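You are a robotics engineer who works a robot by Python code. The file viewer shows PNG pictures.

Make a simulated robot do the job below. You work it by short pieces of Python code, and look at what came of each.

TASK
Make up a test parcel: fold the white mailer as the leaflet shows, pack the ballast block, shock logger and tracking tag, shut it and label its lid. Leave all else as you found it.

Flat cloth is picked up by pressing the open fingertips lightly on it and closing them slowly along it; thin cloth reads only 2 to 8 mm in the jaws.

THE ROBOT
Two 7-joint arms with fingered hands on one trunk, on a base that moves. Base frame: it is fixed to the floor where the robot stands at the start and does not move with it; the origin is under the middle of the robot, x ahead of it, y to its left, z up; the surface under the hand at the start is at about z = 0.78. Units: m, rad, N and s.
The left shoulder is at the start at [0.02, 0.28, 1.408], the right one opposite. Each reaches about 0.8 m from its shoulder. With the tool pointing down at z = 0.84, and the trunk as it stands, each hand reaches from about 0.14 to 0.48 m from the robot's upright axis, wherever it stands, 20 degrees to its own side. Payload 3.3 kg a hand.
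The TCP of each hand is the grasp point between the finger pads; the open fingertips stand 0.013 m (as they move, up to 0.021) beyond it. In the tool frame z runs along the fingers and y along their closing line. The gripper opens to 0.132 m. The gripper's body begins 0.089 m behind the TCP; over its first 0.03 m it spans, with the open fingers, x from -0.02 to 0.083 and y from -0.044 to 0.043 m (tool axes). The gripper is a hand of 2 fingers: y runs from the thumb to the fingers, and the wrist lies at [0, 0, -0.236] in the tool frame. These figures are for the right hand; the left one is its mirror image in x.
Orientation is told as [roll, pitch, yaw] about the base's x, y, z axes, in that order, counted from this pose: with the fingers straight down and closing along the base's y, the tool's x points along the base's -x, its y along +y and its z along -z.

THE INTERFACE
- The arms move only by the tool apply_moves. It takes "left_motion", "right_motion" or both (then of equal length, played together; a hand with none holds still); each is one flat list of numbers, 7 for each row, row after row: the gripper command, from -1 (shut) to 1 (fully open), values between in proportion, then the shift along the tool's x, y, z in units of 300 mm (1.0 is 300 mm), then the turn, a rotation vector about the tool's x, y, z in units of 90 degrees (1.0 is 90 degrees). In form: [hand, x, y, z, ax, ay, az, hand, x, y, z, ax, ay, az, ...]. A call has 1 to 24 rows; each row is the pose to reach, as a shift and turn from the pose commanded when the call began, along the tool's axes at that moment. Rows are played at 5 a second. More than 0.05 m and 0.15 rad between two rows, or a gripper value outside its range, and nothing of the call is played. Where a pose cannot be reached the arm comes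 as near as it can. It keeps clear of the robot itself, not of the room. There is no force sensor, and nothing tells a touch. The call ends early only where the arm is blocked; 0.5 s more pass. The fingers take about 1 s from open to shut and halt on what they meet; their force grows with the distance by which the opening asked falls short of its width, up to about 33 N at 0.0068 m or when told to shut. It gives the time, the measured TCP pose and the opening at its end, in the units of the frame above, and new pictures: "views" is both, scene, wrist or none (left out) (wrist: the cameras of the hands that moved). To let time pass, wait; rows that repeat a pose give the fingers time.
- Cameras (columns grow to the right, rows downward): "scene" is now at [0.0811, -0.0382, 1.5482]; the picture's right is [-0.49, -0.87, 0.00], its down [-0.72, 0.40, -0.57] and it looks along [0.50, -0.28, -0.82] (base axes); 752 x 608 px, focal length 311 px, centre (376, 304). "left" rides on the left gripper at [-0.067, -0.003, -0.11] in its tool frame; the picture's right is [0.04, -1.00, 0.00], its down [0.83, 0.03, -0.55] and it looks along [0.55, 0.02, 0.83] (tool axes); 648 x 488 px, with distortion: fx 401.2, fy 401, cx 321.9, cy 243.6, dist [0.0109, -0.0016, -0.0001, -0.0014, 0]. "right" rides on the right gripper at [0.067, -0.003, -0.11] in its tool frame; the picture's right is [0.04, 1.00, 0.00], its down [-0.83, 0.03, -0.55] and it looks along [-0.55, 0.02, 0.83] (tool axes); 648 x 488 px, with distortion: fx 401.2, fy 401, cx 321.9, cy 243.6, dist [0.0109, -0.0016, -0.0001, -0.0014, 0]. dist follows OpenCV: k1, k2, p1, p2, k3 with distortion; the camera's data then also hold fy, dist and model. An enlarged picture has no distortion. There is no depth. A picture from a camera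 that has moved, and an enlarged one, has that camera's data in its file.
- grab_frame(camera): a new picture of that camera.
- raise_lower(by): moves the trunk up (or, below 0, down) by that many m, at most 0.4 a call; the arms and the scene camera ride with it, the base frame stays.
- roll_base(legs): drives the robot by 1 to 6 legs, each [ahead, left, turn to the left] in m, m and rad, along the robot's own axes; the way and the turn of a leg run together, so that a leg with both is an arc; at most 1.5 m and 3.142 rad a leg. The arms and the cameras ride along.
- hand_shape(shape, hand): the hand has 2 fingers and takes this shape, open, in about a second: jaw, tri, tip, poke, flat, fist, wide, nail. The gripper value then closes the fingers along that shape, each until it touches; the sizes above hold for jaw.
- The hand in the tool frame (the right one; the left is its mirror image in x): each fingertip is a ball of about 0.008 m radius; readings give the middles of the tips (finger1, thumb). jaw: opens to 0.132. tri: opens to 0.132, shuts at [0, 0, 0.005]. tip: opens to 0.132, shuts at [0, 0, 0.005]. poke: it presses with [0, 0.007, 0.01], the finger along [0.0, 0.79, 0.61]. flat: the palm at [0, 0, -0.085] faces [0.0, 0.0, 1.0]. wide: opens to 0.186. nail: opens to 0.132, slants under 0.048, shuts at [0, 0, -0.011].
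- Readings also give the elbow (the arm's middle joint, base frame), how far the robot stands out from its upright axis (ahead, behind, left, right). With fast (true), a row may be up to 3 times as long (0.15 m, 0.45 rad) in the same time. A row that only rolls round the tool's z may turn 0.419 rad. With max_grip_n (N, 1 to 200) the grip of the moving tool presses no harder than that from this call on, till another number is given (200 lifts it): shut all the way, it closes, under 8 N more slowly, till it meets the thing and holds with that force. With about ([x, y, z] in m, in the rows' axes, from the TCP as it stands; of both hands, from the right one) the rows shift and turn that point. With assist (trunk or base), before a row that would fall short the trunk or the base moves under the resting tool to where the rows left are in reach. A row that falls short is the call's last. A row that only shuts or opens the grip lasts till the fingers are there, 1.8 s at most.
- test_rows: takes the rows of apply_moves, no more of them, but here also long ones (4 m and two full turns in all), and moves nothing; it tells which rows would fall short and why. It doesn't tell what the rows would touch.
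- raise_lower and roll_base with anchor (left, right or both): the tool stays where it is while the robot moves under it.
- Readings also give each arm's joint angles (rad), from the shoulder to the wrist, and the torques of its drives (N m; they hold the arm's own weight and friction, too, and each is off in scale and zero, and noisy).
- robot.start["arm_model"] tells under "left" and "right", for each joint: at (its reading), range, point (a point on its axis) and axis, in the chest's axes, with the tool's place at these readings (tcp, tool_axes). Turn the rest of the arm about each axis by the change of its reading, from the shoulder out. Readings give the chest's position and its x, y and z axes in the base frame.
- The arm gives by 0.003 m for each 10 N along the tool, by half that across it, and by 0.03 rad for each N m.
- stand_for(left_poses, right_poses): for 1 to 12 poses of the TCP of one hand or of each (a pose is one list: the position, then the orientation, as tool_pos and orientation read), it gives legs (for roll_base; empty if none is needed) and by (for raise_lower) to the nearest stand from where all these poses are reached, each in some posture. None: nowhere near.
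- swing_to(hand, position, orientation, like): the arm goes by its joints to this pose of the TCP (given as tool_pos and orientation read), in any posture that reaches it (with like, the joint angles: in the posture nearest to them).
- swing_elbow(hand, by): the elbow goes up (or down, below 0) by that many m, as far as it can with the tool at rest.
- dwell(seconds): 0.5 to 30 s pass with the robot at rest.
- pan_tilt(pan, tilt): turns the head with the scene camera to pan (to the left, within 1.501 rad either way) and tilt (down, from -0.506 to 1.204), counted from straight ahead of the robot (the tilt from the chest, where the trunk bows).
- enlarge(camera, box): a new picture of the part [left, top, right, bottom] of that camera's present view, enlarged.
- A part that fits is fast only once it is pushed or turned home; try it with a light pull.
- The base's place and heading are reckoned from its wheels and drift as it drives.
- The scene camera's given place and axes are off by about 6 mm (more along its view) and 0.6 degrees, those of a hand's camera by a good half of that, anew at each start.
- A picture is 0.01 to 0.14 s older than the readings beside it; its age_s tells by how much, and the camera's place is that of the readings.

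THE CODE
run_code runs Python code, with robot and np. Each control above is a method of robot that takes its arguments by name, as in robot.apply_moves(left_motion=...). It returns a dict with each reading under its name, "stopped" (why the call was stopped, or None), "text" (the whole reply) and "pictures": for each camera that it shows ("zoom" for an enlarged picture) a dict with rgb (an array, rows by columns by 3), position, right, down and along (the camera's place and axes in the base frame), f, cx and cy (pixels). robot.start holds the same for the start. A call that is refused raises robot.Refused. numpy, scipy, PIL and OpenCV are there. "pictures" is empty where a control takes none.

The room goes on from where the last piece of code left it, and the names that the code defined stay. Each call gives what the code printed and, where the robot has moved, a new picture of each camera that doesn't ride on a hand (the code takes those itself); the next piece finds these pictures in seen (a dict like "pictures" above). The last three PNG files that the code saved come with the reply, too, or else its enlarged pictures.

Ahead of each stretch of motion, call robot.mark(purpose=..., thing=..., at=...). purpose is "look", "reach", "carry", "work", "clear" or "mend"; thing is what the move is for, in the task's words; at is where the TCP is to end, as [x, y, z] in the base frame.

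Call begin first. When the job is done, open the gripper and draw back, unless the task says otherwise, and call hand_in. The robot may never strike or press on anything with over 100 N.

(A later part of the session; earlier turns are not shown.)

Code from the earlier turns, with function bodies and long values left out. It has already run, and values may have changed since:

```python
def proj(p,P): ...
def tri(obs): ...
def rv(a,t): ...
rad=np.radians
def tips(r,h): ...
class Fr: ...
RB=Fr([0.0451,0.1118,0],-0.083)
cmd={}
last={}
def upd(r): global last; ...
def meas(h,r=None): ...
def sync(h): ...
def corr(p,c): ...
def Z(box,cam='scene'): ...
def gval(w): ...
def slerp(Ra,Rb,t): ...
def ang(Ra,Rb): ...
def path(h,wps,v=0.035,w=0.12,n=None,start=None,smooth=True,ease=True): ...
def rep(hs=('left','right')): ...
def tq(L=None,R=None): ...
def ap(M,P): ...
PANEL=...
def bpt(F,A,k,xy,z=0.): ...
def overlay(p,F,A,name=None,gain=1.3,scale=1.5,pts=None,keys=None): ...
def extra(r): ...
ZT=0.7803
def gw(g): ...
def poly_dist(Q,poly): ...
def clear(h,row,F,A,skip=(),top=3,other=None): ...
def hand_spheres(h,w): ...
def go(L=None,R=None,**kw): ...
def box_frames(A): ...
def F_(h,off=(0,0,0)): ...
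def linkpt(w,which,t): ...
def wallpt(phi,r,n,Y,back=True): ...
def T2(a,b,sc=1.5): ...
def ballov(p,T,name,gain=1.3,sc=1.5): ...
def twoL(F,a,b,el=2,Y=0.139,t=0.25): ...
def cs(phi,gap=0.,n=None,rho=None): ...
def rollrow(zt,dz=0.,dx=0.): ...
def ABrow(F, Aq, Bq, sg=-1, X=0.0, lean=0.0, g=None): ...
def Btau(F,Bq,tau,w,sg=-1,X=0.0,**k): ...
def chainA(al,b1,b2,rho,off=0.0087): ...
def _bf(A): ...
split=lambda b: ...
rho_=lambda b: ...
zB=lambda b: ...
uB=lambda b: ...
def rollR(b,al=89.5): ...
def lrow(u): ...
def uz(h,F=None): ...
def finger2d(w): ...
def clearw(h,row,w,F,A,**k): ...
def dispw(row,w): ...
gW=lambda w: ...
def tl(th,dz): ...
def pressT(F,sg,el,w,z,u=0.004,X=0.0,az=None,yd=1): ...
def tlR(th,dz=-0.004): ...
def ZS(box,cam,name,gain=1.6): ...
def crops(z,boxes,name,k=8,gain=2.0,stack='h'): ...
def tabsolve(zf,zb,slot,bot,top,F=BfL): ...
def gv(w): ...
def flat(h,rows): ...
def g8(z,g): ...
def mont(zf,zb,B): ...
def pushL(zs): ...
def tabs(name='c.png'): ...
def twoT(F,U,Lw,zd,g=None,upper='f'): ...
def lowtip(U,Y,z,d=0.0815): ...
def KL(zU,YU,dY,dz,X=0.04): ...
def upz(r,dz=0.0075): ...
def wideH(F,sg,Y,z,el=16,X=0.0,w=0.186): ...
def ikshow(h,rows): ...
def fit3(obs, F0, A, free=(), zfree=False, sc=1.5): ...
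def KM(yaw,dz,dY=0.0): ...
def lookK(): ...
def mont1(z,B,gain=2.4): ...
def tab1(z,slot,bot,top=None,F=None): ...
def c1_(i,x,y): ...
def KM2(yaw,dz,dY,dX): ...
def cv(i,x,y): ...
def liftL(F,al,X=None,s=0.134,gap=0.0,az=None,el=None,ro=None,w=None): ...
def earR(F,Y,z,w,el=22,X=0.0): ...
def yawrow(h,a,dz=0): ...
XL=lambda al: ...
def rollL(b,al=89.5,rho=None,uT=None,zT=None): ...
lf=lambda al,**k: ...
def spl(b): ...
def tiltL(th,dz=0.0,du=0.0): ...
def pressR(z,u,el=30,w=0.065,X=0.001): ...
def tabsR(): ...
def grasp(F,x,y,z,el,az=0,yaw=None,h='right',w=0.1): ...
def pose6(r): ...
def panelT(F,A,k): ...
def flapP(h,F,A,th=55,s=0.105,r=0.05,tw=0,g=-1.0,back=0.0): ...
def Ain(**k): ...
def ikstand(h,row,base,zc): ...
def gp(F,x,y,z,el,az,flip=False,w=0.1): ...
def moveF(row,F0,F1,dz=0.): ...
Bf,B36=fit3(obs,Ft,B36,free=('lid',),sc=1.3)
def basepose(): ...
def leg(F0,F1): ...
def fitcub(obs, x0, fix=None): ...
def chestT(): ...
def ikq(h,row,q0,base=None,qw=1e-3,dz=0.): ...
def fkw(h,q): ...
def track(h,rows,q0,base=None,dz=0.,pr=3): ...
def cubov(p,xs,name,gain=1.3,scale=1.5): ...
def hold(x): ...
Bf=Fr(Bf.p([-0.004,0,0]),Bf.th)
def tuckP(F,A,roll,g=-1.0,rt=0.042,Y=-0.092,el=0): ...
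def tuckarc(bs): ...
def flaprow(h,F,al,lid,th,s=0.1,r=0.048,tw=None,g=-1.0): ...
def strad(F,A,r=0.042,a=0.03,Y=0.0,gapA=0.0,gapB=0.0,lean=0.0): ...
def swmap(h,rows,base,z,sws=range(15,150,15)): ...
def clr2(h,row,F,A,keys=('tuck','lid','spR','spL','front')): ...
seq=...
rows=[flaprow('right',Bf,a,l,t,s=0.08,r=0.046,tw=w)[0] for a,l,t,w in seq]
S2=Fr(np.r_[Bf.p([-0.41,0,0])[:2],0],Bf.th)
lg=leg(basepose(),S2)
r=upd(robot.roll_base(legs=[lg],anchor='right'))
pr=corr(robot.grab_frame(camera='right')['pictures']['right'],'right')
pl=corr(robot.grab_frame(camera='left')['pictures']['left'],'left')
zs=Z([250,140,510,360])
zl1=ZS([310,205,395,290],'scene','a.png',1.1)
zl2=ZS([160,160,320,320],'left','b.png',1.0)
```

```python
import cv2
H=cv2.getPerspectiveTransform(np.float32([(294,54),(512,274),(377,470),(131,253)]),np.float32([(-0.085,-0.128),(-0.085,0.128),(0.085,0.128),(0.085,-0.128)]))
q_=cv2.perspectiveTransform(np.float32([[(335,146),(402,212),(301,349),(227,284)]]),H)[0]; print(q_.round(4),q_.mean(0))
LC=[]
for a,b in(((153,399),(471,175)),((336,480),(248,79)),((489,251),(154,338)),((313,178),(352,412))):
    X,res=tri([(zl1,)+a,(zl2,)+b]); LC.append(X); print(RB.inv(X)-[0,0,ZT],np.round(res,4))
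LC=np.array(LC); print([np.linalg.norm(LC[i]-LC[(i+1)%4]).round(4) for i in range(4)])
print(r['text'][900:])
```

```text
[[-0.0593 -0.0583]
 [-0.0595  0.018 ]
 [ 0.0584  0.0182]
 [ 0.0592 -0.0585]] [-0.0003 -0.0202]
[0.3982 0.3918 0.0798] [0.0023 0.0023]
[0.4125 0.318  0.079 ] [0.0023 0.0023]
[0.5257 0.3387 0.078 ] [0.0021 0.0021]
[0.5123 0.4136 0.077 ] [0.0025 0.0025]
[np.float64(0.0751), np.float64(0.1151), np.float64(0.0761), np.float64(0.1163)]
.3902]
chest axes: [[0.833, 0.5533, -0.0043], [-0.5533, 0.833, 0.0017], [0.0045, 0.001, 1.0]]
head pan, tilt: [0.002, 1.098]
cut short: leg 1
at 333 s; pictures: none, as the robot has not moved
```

```python
LT=np.array([0.0,-0.020])
lg=leg(basepose(),S2); print(lg)
r=upd(robot.roll_base(legs=[lg])); print(r['stopped'],extra(r),Bf.inv(basepose().o),np.degrees(basepose().th-Bf.th),r['chest position'])
sync('left'); sync('right'); rep()
pr=corr(robot.grab_frame(camera='right')['pictures']['right'],'right'); overlay(pr,Bf,B36,'r.png')
pl=corr(robot.grab_frame(camera='left')['pictures']['left'],'left'); overlay(pl,Bf,B36,'l.png')
zs=Z([240,170,490,390]); overlay(zs,Bf,B36,'c.png',scale=1.5)
```

```text
[0.01358808397737092, 0.1593150125226979, -0.789801471297071]
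None [] [-0.4101 -0.0046 -0.7839] -0.8708115494862688 [0.0805, 0.2106, 1.3907]
left RB [0.4602 0.2265 1.086 ] err mm [0. 0. 0.] rot [0. 0. 0.] w 0.0594 
   q [1.62, 0.387, -1.646, 1.529, -1.459, 0.068, 1.143] tau [13.96, -0.35, 4.91, 0.22, 0.18, 0.06, -0.04] tips [[0.0002, 0.0384, 0.0051], [0.0003, -0.0376, 0.0038]]
right RB [ 0.2496 -0.3083  1.0238] err mm [0. 0. 0.] rot [0. 0. 0.] w 0.0486 
   q [-0.271, 1.808, -0.614, 2.136, -0.141, 0.094, -0.367] tau [3.39, 7.64, 2.25, 1.59, 0.57, 0.11, -0.03] tips [[0.0001, 0.0322, 0.0049], [0.0, -0.0328, 0.0046]]
at 336 s; pictures: scene, r.png, l.png, c.png
```

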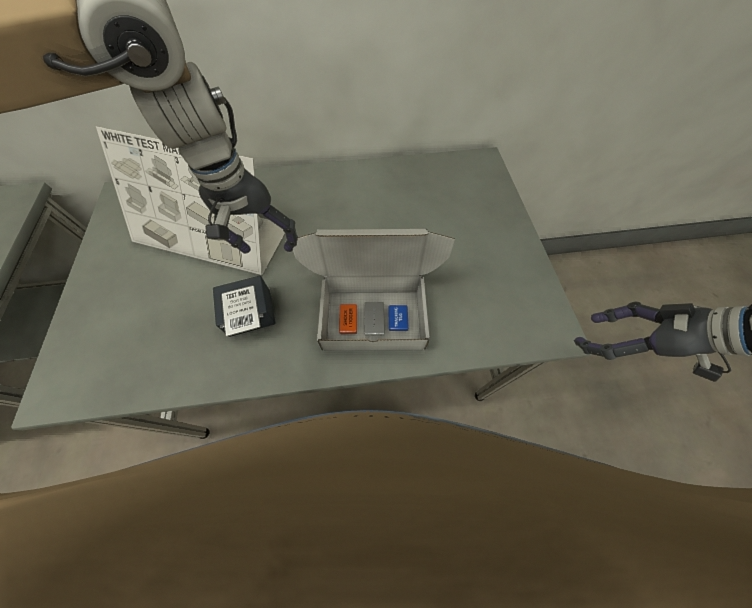

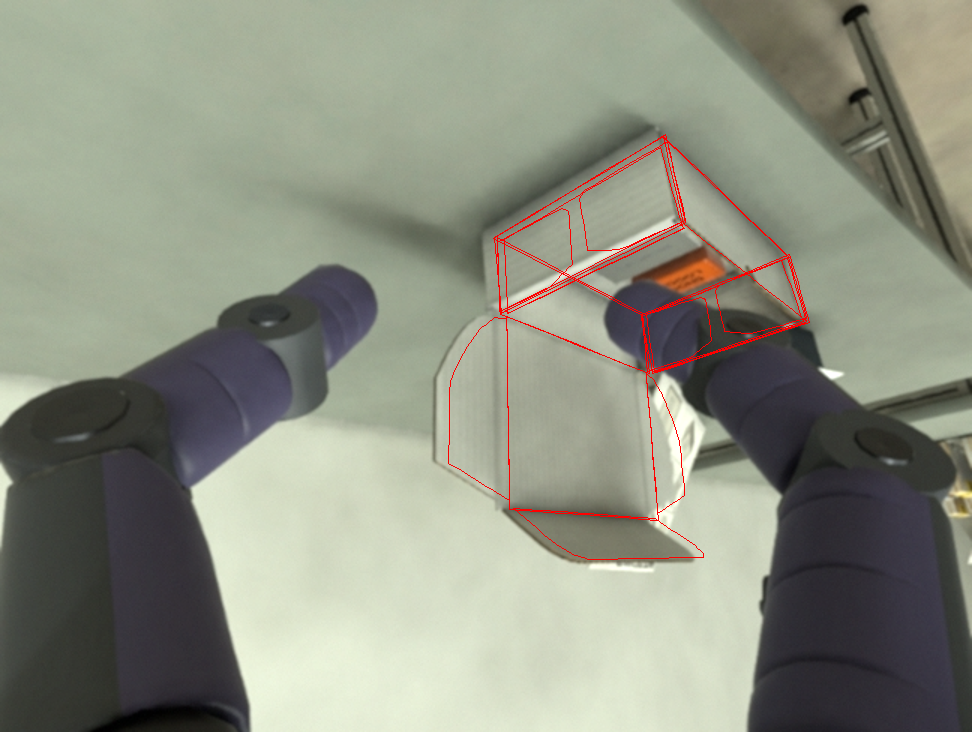

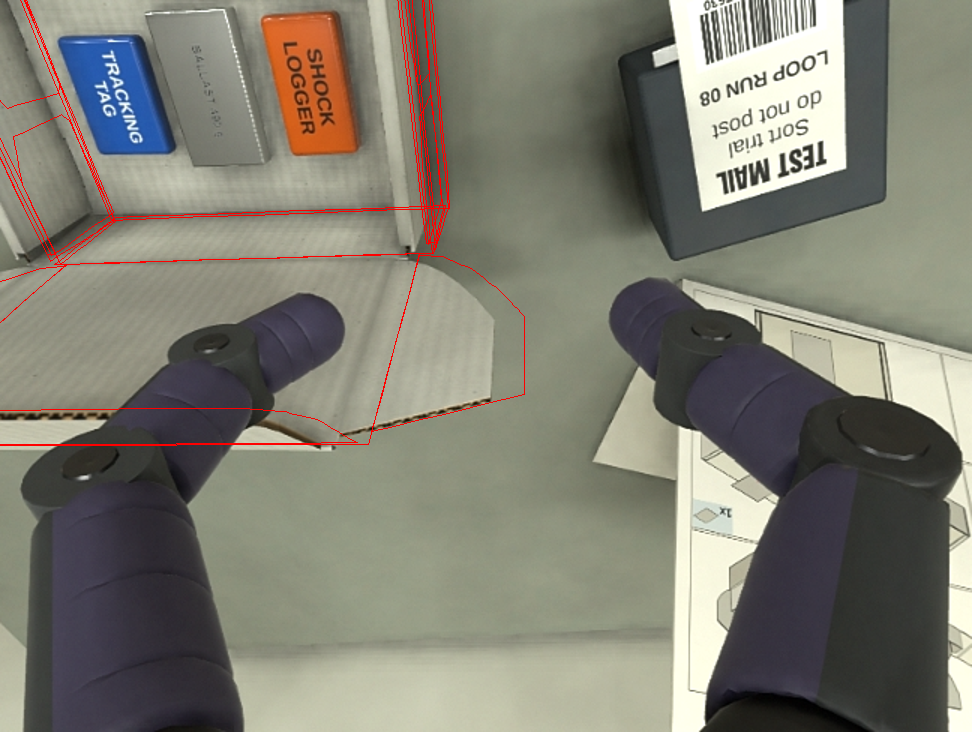

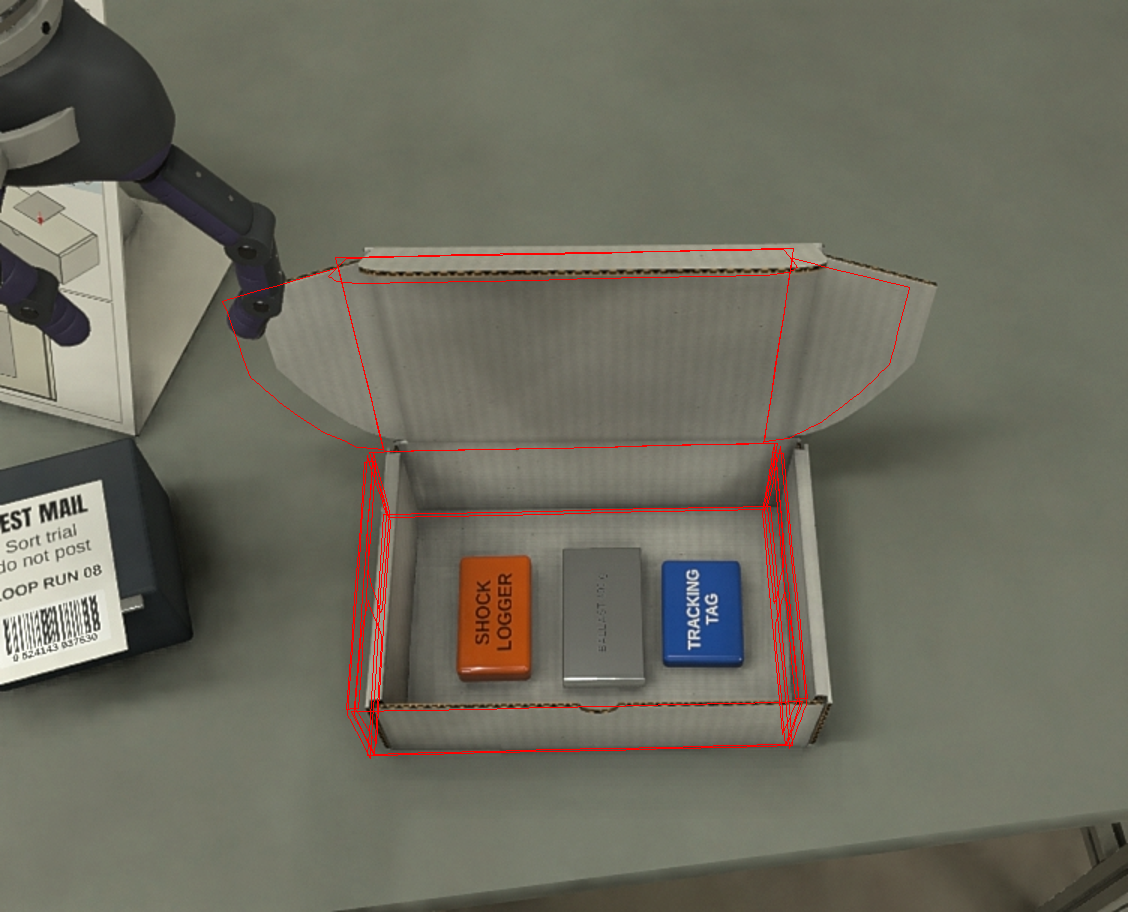

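```python
obs=[(zs,'front',(-0.154,0.1235,-0.003),(371,709)),(zs,'front',(-0.154,-0.1235,-0.003),(826,704)),(zs,'base',(-0.085,0.1265,-0.003),(383,748)),(zs,'base',(-0.085,-0.1265,-0.003),(815,744)),
     (zs,'lid',(0.314,0.115,-0.0015),(364,249)),(zs,'lid',(0.314,-0.115,-0.0015),(824,244)),(zs,'dustR',(0.285,-0.179,0),(935,286))]
BfO=Bf; Bf,_=fit3(obs,BfO,B36,sc=1.5)
obsL=[(pl,'dustL',(0.285,0.179,0),(490,399)),(pl,'dustL',(0.225,0.179,0),(493,321)),(pl,'lid',(0.314,0.115,-0.0015),(332,447))]
print([((proj(p,bpt(Bf,B36,k,q[:2],q[2]))+.5)*1.5-.5-uv).round(0) for p,k,q,uv in obsL])
obsR=[(pr,'dustR',(0.285,-0.179,0),(436,458)),(pr,'dustR',(0.225,-0.179,0),(437,378)),(pr,'base',(-0.085,-0.1265,-0.003),(655,128)),(pr,'base',(0.085,-0.1265,-0.003),(482,233))]
print([((proj(p,bpt(Bf,B36,k,q[:2],q[2]))+.5)*1.5-.5-uv).round(0) for p,k,q,uv in obsR])
SP,RP=0.098,0.047
def fl(h,F,al,ld,th,tw,g=-1.0,back=0.0): return flapP(h,F,Ain(dustR=al,dustL=al,lid=ld),th,s=SP,r=RP,tw=tw,g=g,back=back)
seq=[(0,-2,55,10),(5,-2,55,15),(15,-2,56,16),(35,-2,58,8),(55,-2,60,0),(75,-2,62,-10),(103,-2,63,-22),(103,12,66,-22),(103,25,68,-22),(103,36,69,-22)]
for h in('right','left'):
    rows=[fl(h,Bf,0,-2,55,10,gval(0.05),0.06)]+[fl(h,Bf,*s) for s in seq]
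    rows=path(h,rows[:1])+rows[1:]
    print(h,tq(**{h[0].upper():rows}))
print(clr2('right',fl('right',Bf,*seq[-1]),Bf,Ain(dustR=103,dustL=103,lid=36)))
```

```text
shift mm [  3.8 -12.7   0. ] yaw -0.83 {} res [ 2. -2. -2. -1.  5.  5. -4.  5.  1. -3. -3. -2.  1. -1.  0.]
[array([3., 8.]), array([5., 7.]), array([ 6., 10.])]
[array([-3.,  4.]), array([-2.,  1.]), array([ 1., -4.]), array([-3., -1.])]
right every row is in reach
left every row is in reach
{'tuck': 'palm 10', 'lid': 'ttip 35', 'spR': 'ttip 49'}
at 336 s; pictures: scene
```

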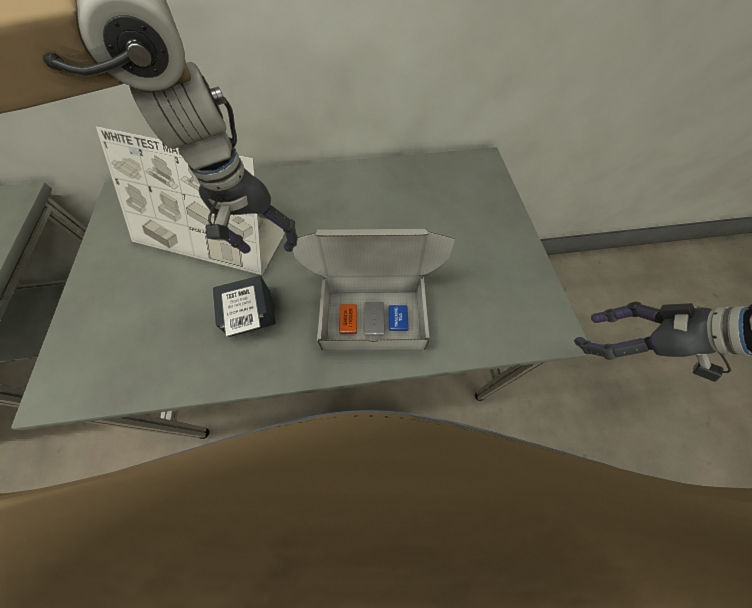

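```python
preR=fl('right',Bf,0,-2,55,8,gval(0.045),0.05); preL=fl('left',Bf,0,-2,55,8,gval(0.045),0.05)
mR=(Bf.p([0.02,-0.26,0.245]),slerp(cmd['right'][1],preR[1],0.7),gval(0.047)); mL=(Bf.p([0.06,0.225,0.262]),slerp(cmd['left'][1],preL[1],0.65),gval(0.05))
Rw=path('right',[mR,preR],n=15); Lw=path('left',[mL,preL],n=15)
print([clear('right',x,Bf,B36,top=1) for x in Rw[7:]]); print([clear('left',x,Bf,B36,top=1) for x in Lw[::2]])
robot.mark(purpose='reach',thing='dust flaps of the white mailer',at=[float(v) for v in fl('right',Bf,0,-2,55,8)[0]])
r=go(L=Lw,R=Rw,views='both')
pr=corr(r['pictures']['right'],'right'); overlay(pr,Bf,B36,'r.png'); pl=corr(r['pictures']['left'],'left'); overlay(pl,Bf,B36,'l.png')
zs=Z([240,170,490,390]); overlay(zs,Bf,B36,'c.png',scale=1.5,pts=np.r_[tips(last,'right'),tips(last,'left')]); FR0=F_('right'); FL0=F_('left'); print(FR0,FL0)
```

```text
['ttip-dustR 128', 'ttip-dustR 107', 'ttip-dustR 86', 'ttip-dustR 66', 'ttip-dustR 47', 'ttip-dustR 30', 'ttip-dustR 22', 'ttip-dustR 22']
['ftip-tuck 65', 'ftip-tuck 67', 'ftip-tuck 71', 'ftip-tuck 78', 'ttip-dustL 73', 'ttip-dustL 52', 'ttip-dustL 29', 'ttip-dustL 22']
left RB [0.5547 0.2228 0.9974] err mm [-0.1  0.3 -0.6] rot [ 0.    -0.003  0.002] w 0.0447 
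   q [1.457, 0.379, -2.114, 0.829, -0.613, 0.777, -0.609] tau [16.3, -0.21, 3.67, -1.11, 0.52, 0.3, 0.04] tips [[-0.0008, 0.0308, 0.0058], [0.0006, -0.031, 0.0048]]
right RB [ 0.5074 -0.1624  0.9984] err mm [ 4.  -1.8  0.4] rot [-0.006  0.     0.001] w 0.0461 
   q [1.363, 0.222, -1.909, 0.38, -1.026, 0.845, -1.049] tau [12.44, -0.18, 1.18, -2.29, 0.23, 0.32, -0.04] tips [[-0.0003, 0.0314, 0.0047], [0.0001, -0.0305, 0.0051]]
t 340.0 chest [0.0836, 0.2136, 1.3886]
[-0.4  0.3 -1.2] [0.1 0.3 2. ]
at 340 s; pictures: scene, r.png, l.png, c.png
```

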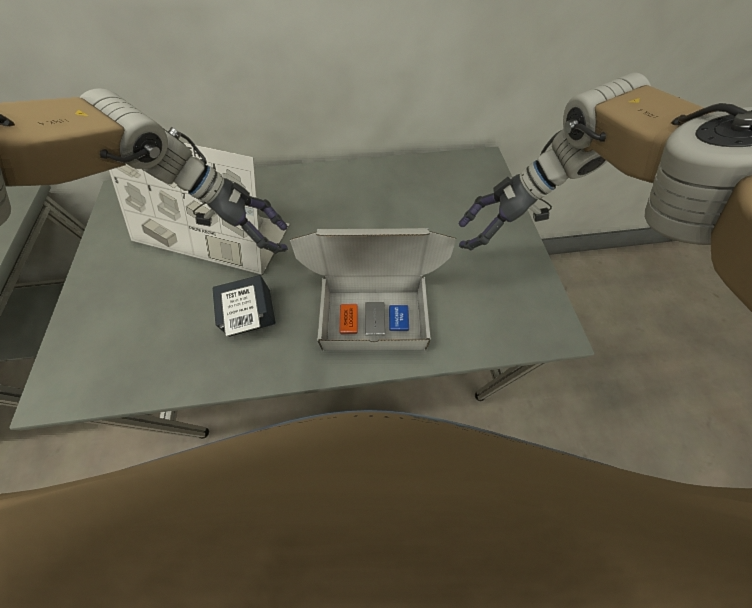

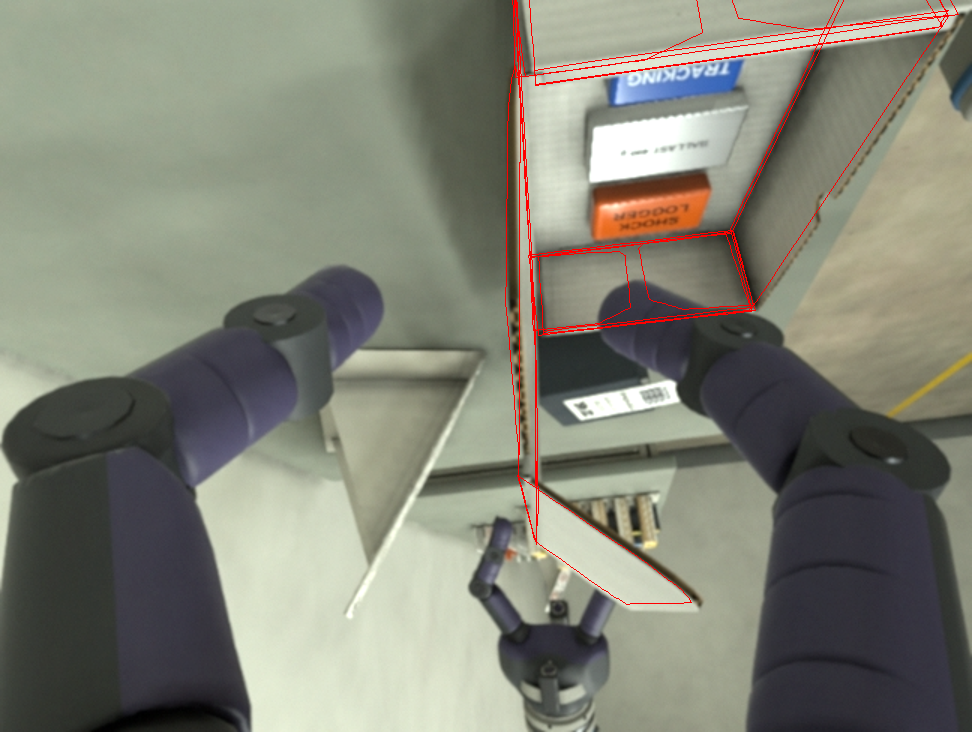

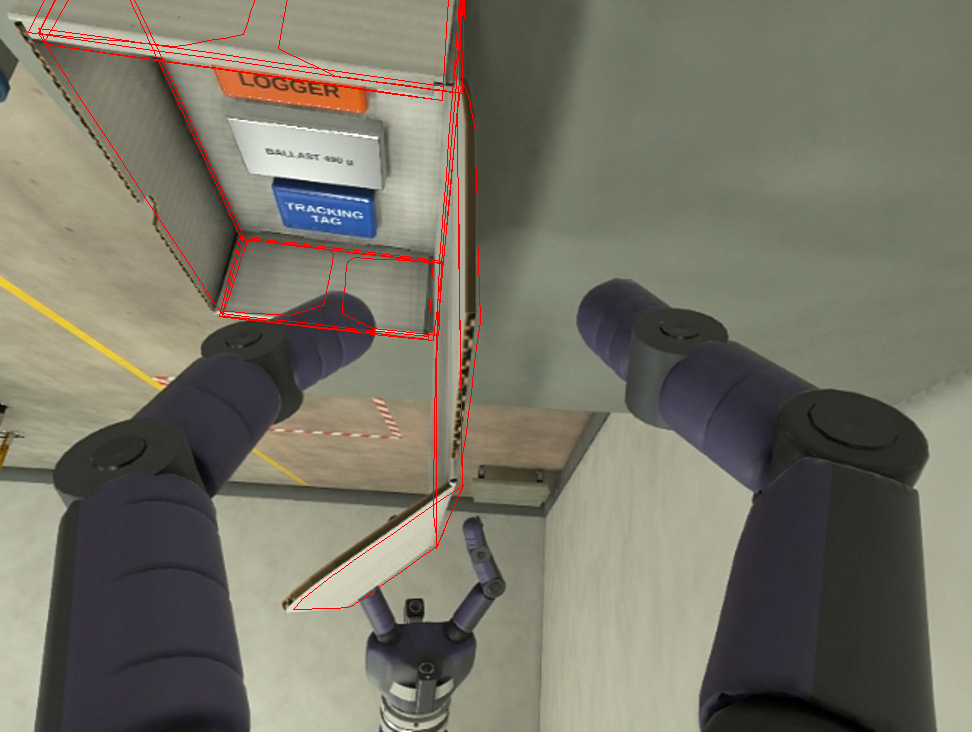

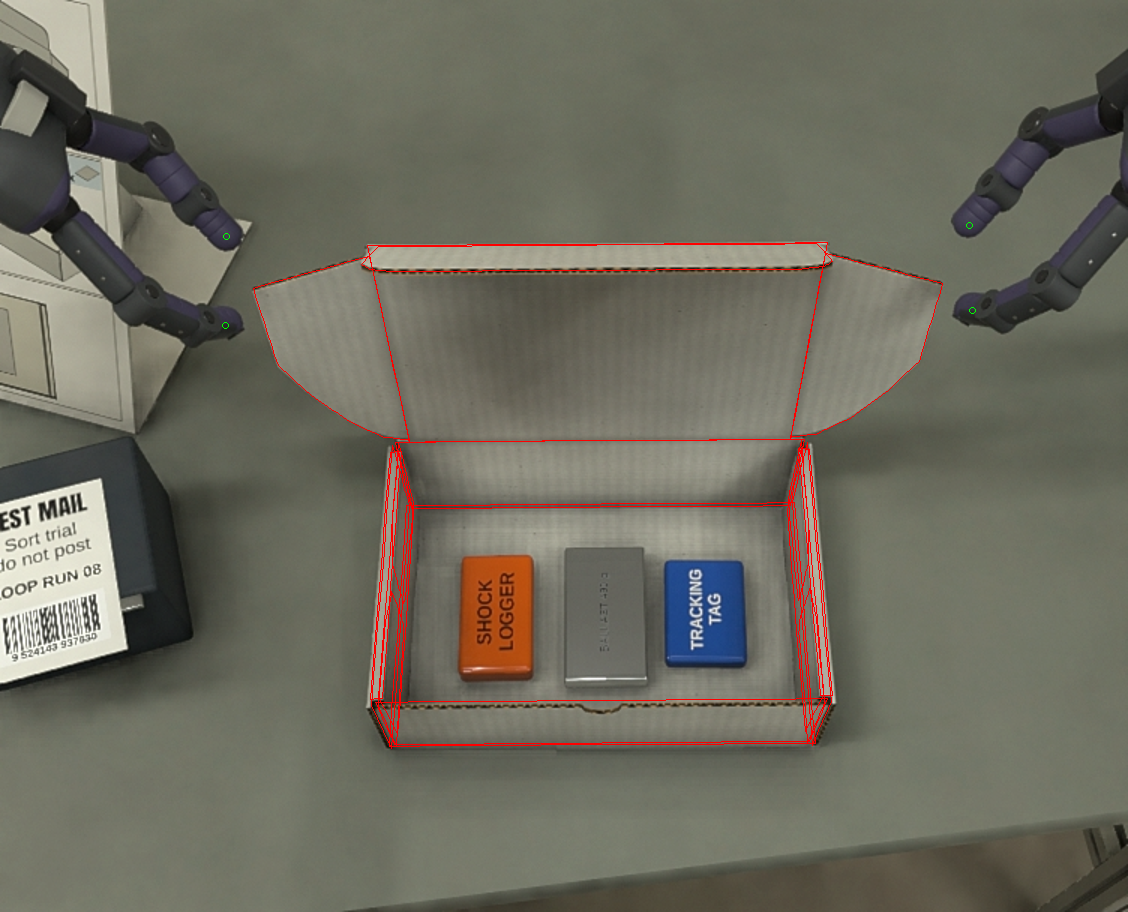

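```python
Bf=Fr(Bf.p([-0.0025,0,0]),Bf.th)
BR=Fr(Bf.o+RB.R@[-0.0035,0.0015,0],Bf.th); BL=Fr(Bf.p([-0.0005,0,-0.002]),Bf.th); FH={'right':BR,'left':BL}
D={}
for h in FH:
    a=fl(h,FH[h],0,-2,55,8,gval(0.026),0.012); b=fl(h,FH[h],0,-2,55,8,gval(0.012),-0.002)
    D[h]=path(h,[a,b],n=5)+[(b[0],b[1],-1.0)]
r=go(L=D['left'],R=D['right'],max_grip_n=25); print(Bf.inv(tips(last,'left')).round(4),Bf.inv(tips(last,'right')).round(4))
def fls(h,seq): return [fl(h,FH[h],*s,back=-0.002) for s in seq]
s1=[(2,-2,55,12),(6,-2,55,15),(12,-2,56,16),(20,-2,57,14),(30,-2,58,11),(40,-2,59,7),(50,-2,60,3),(57,-2,60,0)]
robot.mark(purpose='work',thing='dust flaps of the white mailer',at=[float(v) for v in fl('right',Bf,103,36,69,-22)[0]])
r=go(L=fls('left',s1),R=fls('right',s1),views='both'); A_=Ain(dustL=57,dustR=57)
pr=corr(r['pictures']['right'],'right'); overlay(pr,Bf,A_,'r.png'); pl=corr(r['pictures']['left'],'left'); overlay(pl,Bf,A_,'l.png')
zs=Z([240,170,490,390]); overlay(zs,Bf,A_,'c.png',scale=1.5); print(F_('right'),F_('left'))
```

```text
left RB [0.5493 0.1932 0.9509] err mm [ 1.6 -0.5 -2.3] rot [-0.    -0.003  0.001] w 0.0092 
   q [1.332, 0.246, -2.135, 0.642, -0.536, 0.796, -0.59] tau [16.76, -0.45, 2.83, -2.21, 0.64, 0.19, 0.03] tips [[0.0005, 0.0055, 0.0019], [0.0, -0.0076, 0.0022]]
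right RB [ 0.5047 -0.1294  0.9555] err mm [3.5 0.  0.3] rot [-0.004  0.     0.001] w 0.009 
   q [1.269, 0.145, -1.958, 0.34, -0.86, 0.843, -0.934] tau [12.49, 0.17, 1.11, -2.69, 0.28, 0.28, -0.06] tips [[0.0008, 0.0051, 0.0019], [-0.0006, -0.0078, 0.0022]]
t 342.6 chest [0.0836, 0.2136, 1.3886]
[[0.0931 0.1612 0.1663]
 [0.1059 0.1633 0.1644]] [[ 0.0919 -0.1611  0.1701]
 [ 0.1048 -0.1616  0.1693]]
left RB [0.5036 0.1771 0.9581] err mm [-1.3  0.1  0.6] rot [ 0.002 -0.003  0.009] w 0.0082 
   q [1.281, 0.48, -1.777, 1.536, -0.771, -0.377, 0.346] tau [14.1, -2.91, 6.12, 2.06, 1.24, 0.56, -0.03] tips [[0.0001, 0.0058, 0.0018], [0.0, -0.0076, 0.0022]]
right RB [ 0.4656 -0.103   0.9609] err mm [ 1.4 -1.   1.4] rot [ 0.    -0.001 -0.006] w 0.0083 
   q [1.021, 0.517, -1.328, 1.515, -0.988, -0.524, 0.122] tau [10.03, -0.9, 3.8, 4.92, 1.03, 0.47, -0.06] tips [[0.0008, 0.0051, 0.0019], [-0.0006, -0.0078, 0.0022]]
t 345.0 chest [0.0841, 0.2133, 1.392]
[ 0.1  3.3 -1.8] [-1.5 -2.7  3.7]
at 345 s; pictures: scene, r.png, l.png, c.png
```

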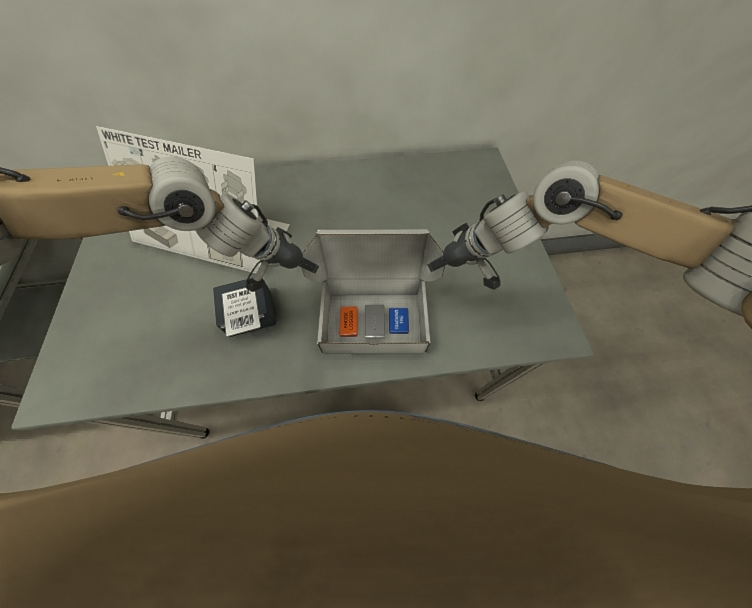

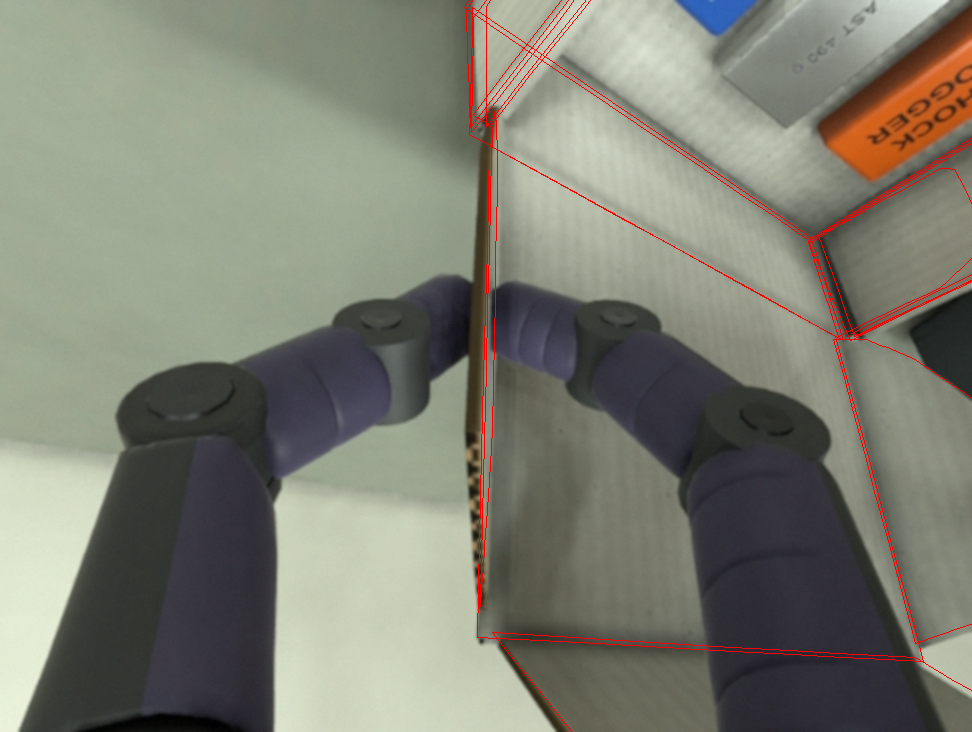

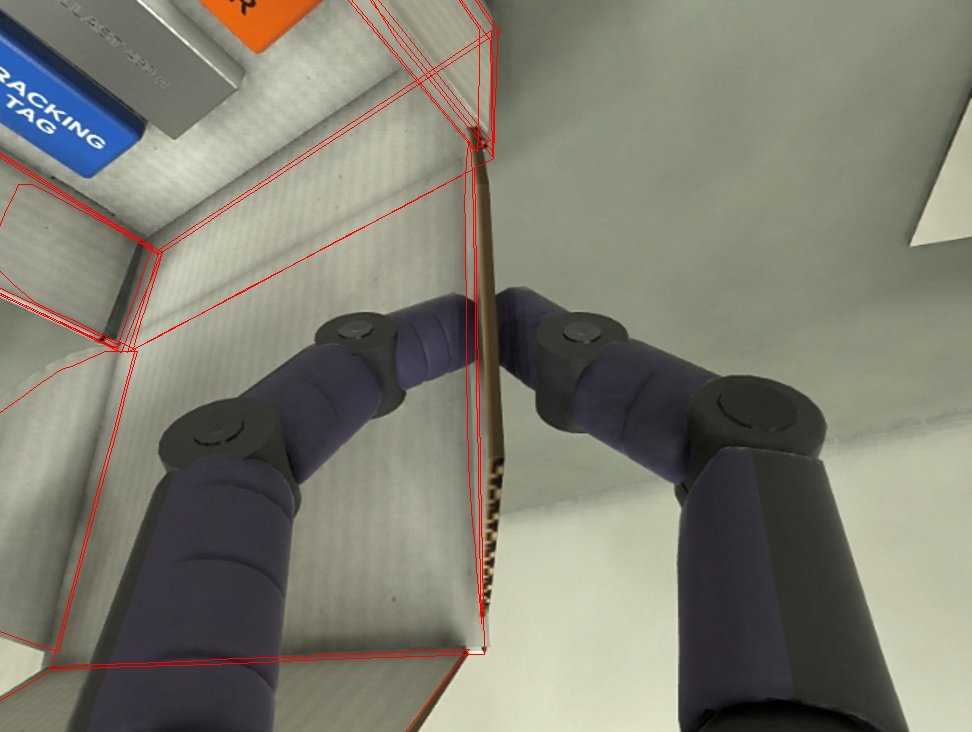

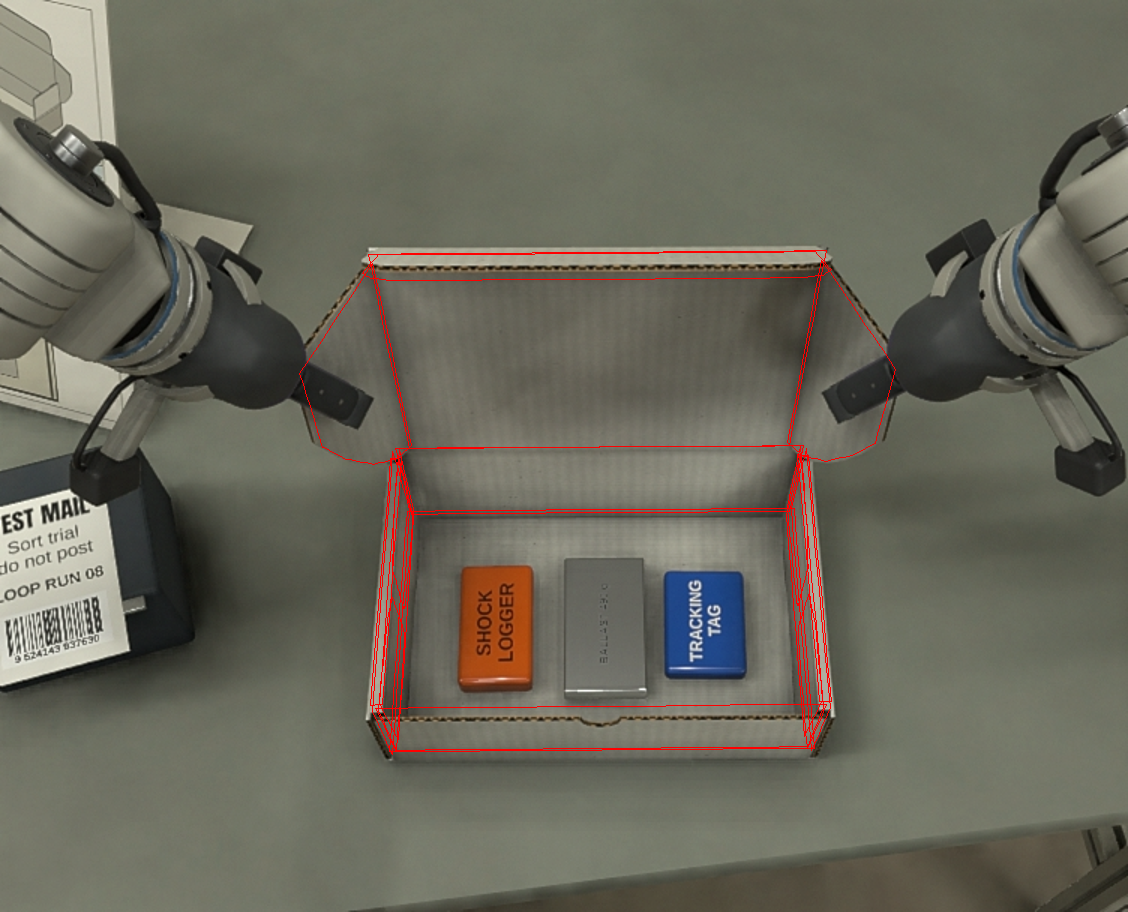

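```python
obs=[(zs,'front',(-0.154,0.1235,-0.003),(370,721)),(zs,'front',(-0.154,-0.1235,-0.003),(830,717)),(zs,'base',(-0.085,0.1265,-0.003),(386,759)),(zs,'base',(-0.085,-0.1265,-0.003),(817,756)),
     (zs,'lid',(0.314,0.115,-0.0015),(369,250)),(zs,'lid',(0.314,-0.115,-0.0015),(828,247))]
Bs,Bx=fit3(obs,Bf,B36,free=('lid',),sc=1.5)
s2=[(63,-2,60,-3),(72,-2,61,-8),(81,-2,62,-13),(90,-2,62,-18),(97,-2,63,-21),(102,-2,63,-22)]
r=go(L=fls('left',s2),R=fls('right',s2),views='both'); A_=Ain(dustL=100,dustR=100,lid=-4); Bg=Fr(Bf.p([-0.006,0,0]),Bf.th)
pr=corr(r['pictures']['right'],'right'); overlay(pr,Bg,A_,'r.png'); pl=corr(r['pictures']['left'],'left'); overlay(pl,Bg,A_,'l.png')
zs=Z([290,210,460,370]); overlay(zs,Bg,A_,'c.png',scale=1.5); print(F_('right'),F_('left'))
```

```text
shift mm [-2.8 -0.   0. ] yaw -0.15 {'lid': np.float64(-3.4)} res [ 4. -4. -3. -2.  3.  3. -3.  4.  0. -0. -2.  1.  0.]
left RB [0.4935 0.1444 0.9592] err mm [0.  2.3 0.9] rot [ 0.002 -0.005  0.009] w 0.0077 
   q [1.251, 0.22, -1.679, 1.412, -1.091, -0.583, 0.909] tau [13.16, -4.59, 5.85, 2.19, 1.29, 0.3, -0.03] tips [[0.0001, 0.0058, 0.0018], [0.0, -0.0076, 0.0022]]
right RB [ 0.4647 -0.0667  0.9623] err mm [ 2.3 -1.2  2. ] rot [-0.002 -0.005 -0.013] w 0.0083 
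   q [1.028, 0.253, -1.286, 1.395, -1.251, -0.803, 0.693] tau [9.53, -3.36, 3.27, 5.14, 0.84, 0.45, -0.15] tips [[0.0008, 0.0051, 0.0019], [-0.0006, -0.0078, 0.0022]]
t 346.8 chest [0.0817, 0.2118, 1.392]
[-0.5  3.5 -1.5] [-0.3 -4.3  1.4]
at 347 s; pictures: scene, r.png, l.png, c.png
```

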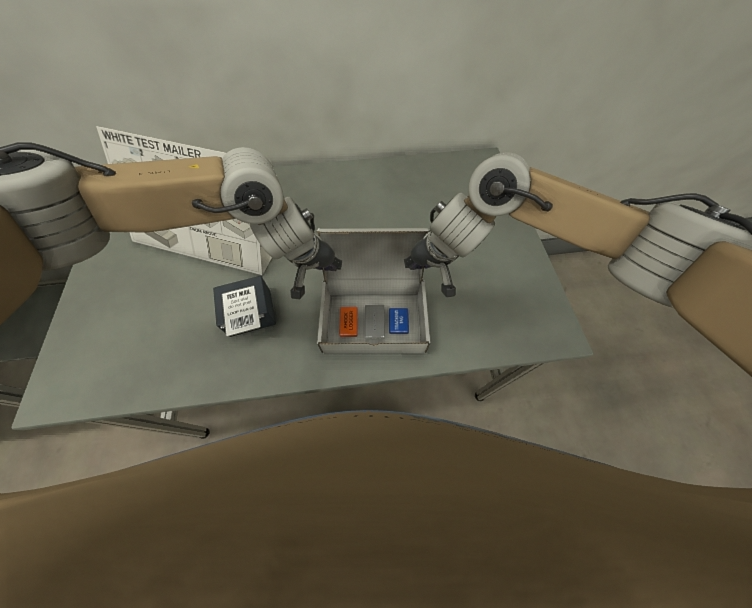

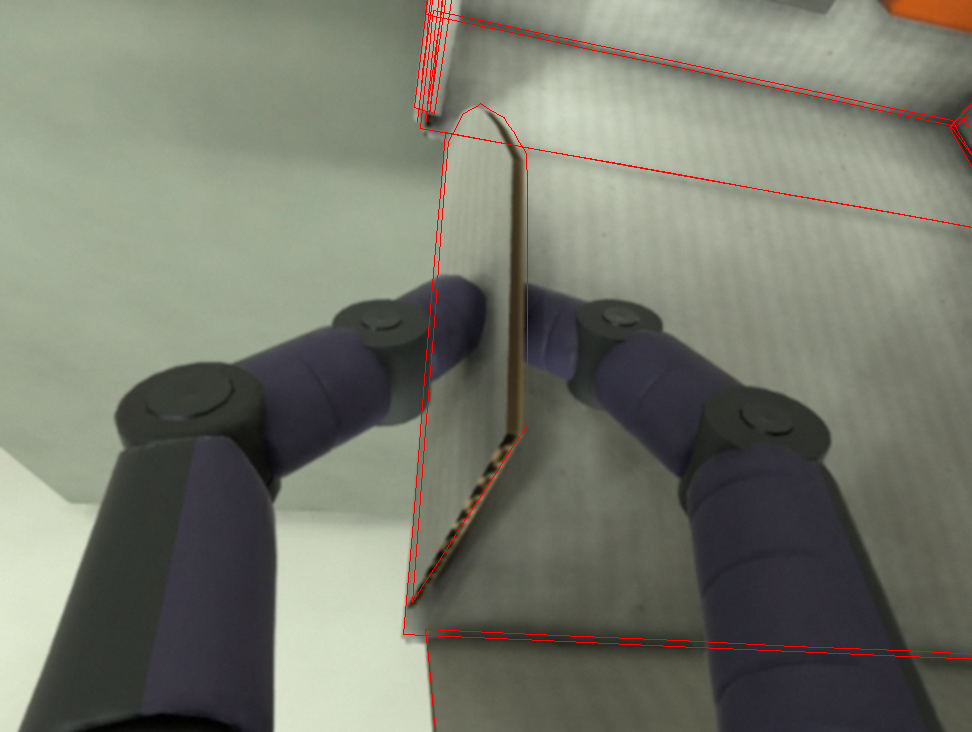

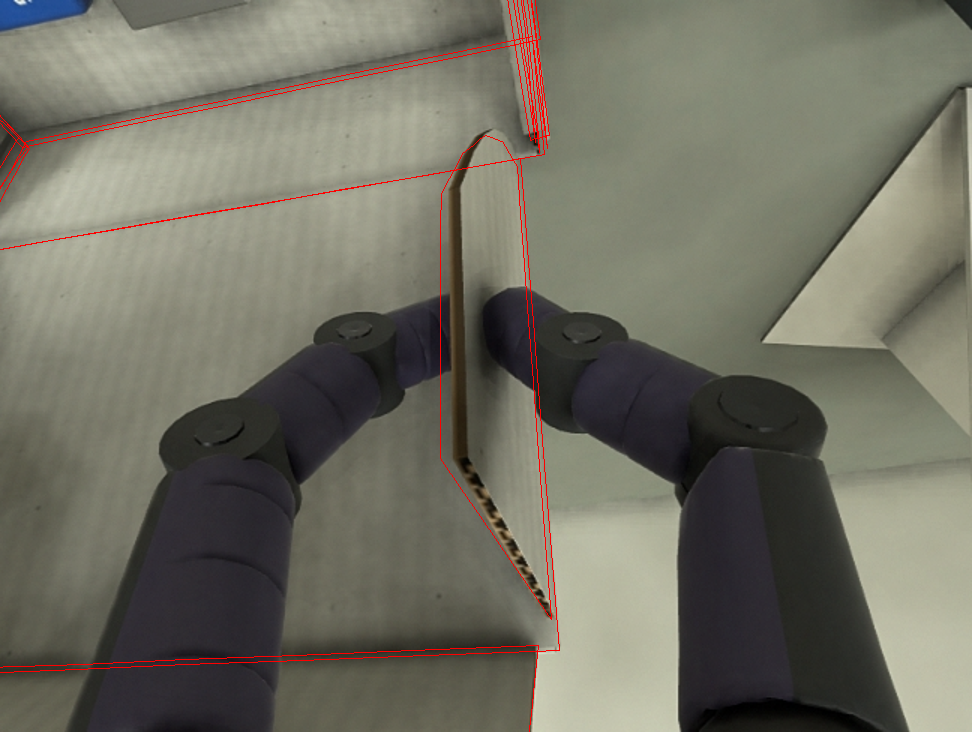

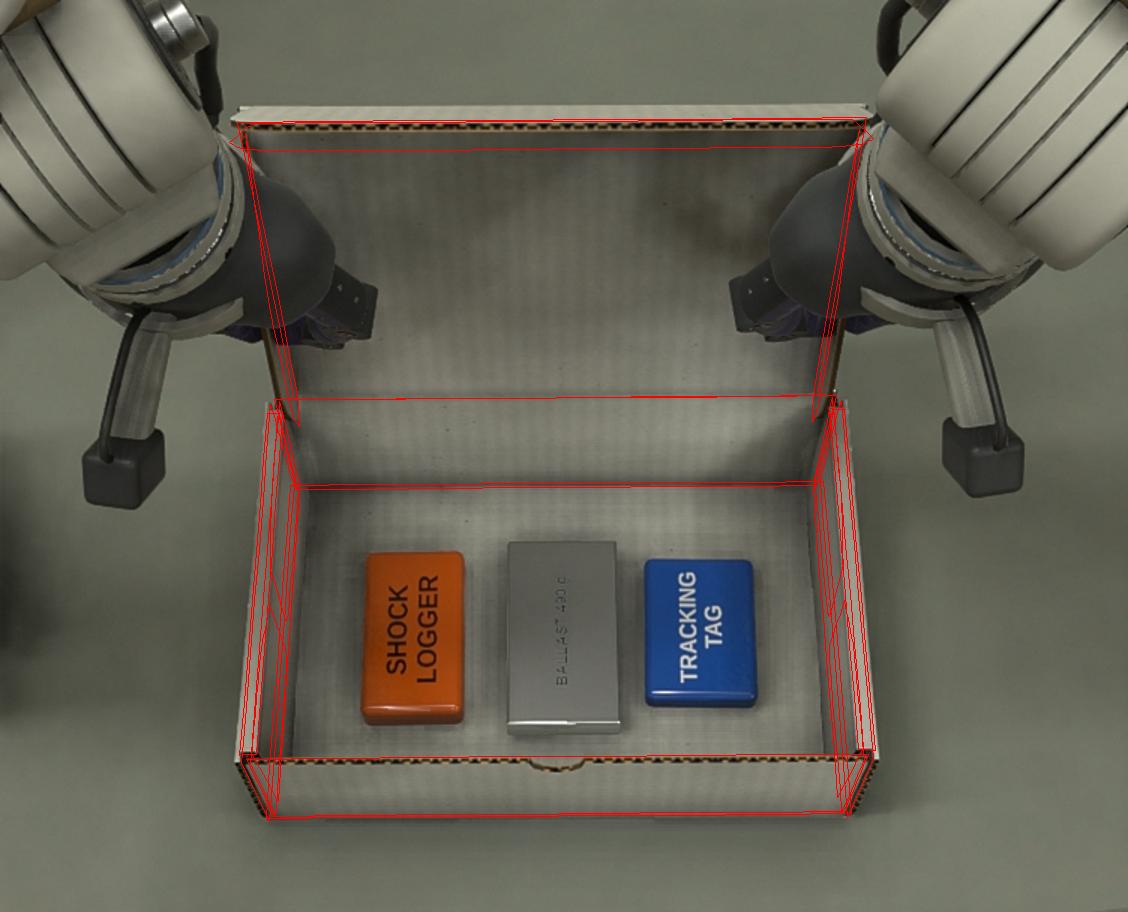

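```python
for h in FH: FH[h]=Fr(FH[h].p([-0.006,0,0]),FH[h].th)
Bf=Bg; B36['lid']=-4.5
def lidturn(h,row,F,dl,dth=0.,din=0.):
    H_=bpt(F,B36,'lid',(0.155,0),-0.0015); ax=-F.R[:,1]; sg=1 if h=='left' else -1
    Q=rv(ax,rad(dl)); c=row[0]+row[1]@[0,0,0.002]; c=H_+Q@(c-H_)-sg*din*F.R[:,1]; R=rv(ax,rad(dl-dth))@row[1]
    return (c-R@[0,0,0.002],R,row[2])
base_={h:cmd[h]+(-1.0,) for h in FH}
dls=[2,6,11,16,21,26,31,36,40,42]
D={h:[lidturn(h,base_[h],FH[h],d,d/42*5,min(d/6,1)*0.001) for d in dls] for h in FH}
A_=Ain(dustL=98,dustR=98,lid=37.5); print(clr2('right',D['right'][-1],Bf,A_),clr2('left',D['left'][-1],Bf,A_))
r=go(L=D['left'],R=D['right'],views='both')
pr=corr(r['pictures']['right'],'right'); overlay(pr,Bf,A_,'r.png'); pl=corr(r['pictures']['left'],'left'); overlay(pl,Bf,A_,'l.png')
zs=Z([290,210,460,370]); overlay(zs,Bf,A_,'c.png',scale=1.5); print(F_('right'),F_('left'))
```

```text
{'tuck': 'palm 16', 'lid': 'ttip 36', 'spR': 'ttip 45'} {'tuck': 'palm 15', 'lid': 'ttip 34', 'spL': 'ttip 43'}
left RB [0.432 0.151 0.912] err mm [0.4 1.6 1.1] rot [-0.009 -0.003  0.01 ] w 0.0077 
   q [1.15, -0.01, -2.517, 1.62, -0.255, -1.471, 1.063] tau [8.64, -4.15, 3.81, 2.3, 0.46, 0.33, -0.09] tips [[0.0001, 0.0058, 0.0018], [0.0, -0.0076, 0.0022]]
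right RB [ 0.4027 -0.0557  0.915 ] err mm [1.9 0.5 2.1] rot [ 0.008 -0.005 -0.008] w 0.0084 
   q [1.169, 0.014, -2.571, 1.66, -0.079, -1.482, 0.939] tau [7.09, -2.53, 2.4, 2.87, 0.4, 0.06, -0.18] tips [[0.0008, 0.0051, 0.0019], [-0.0006, -0.0078, 0.0022]]
t 349.1 chest [0.0798, 0.2127, 1.3905]
[-3.9  0.7  0.4] [ 0.  -4.7 -1.9]
at 349 s; pictures: scene, r.png, l.png, c.png
```

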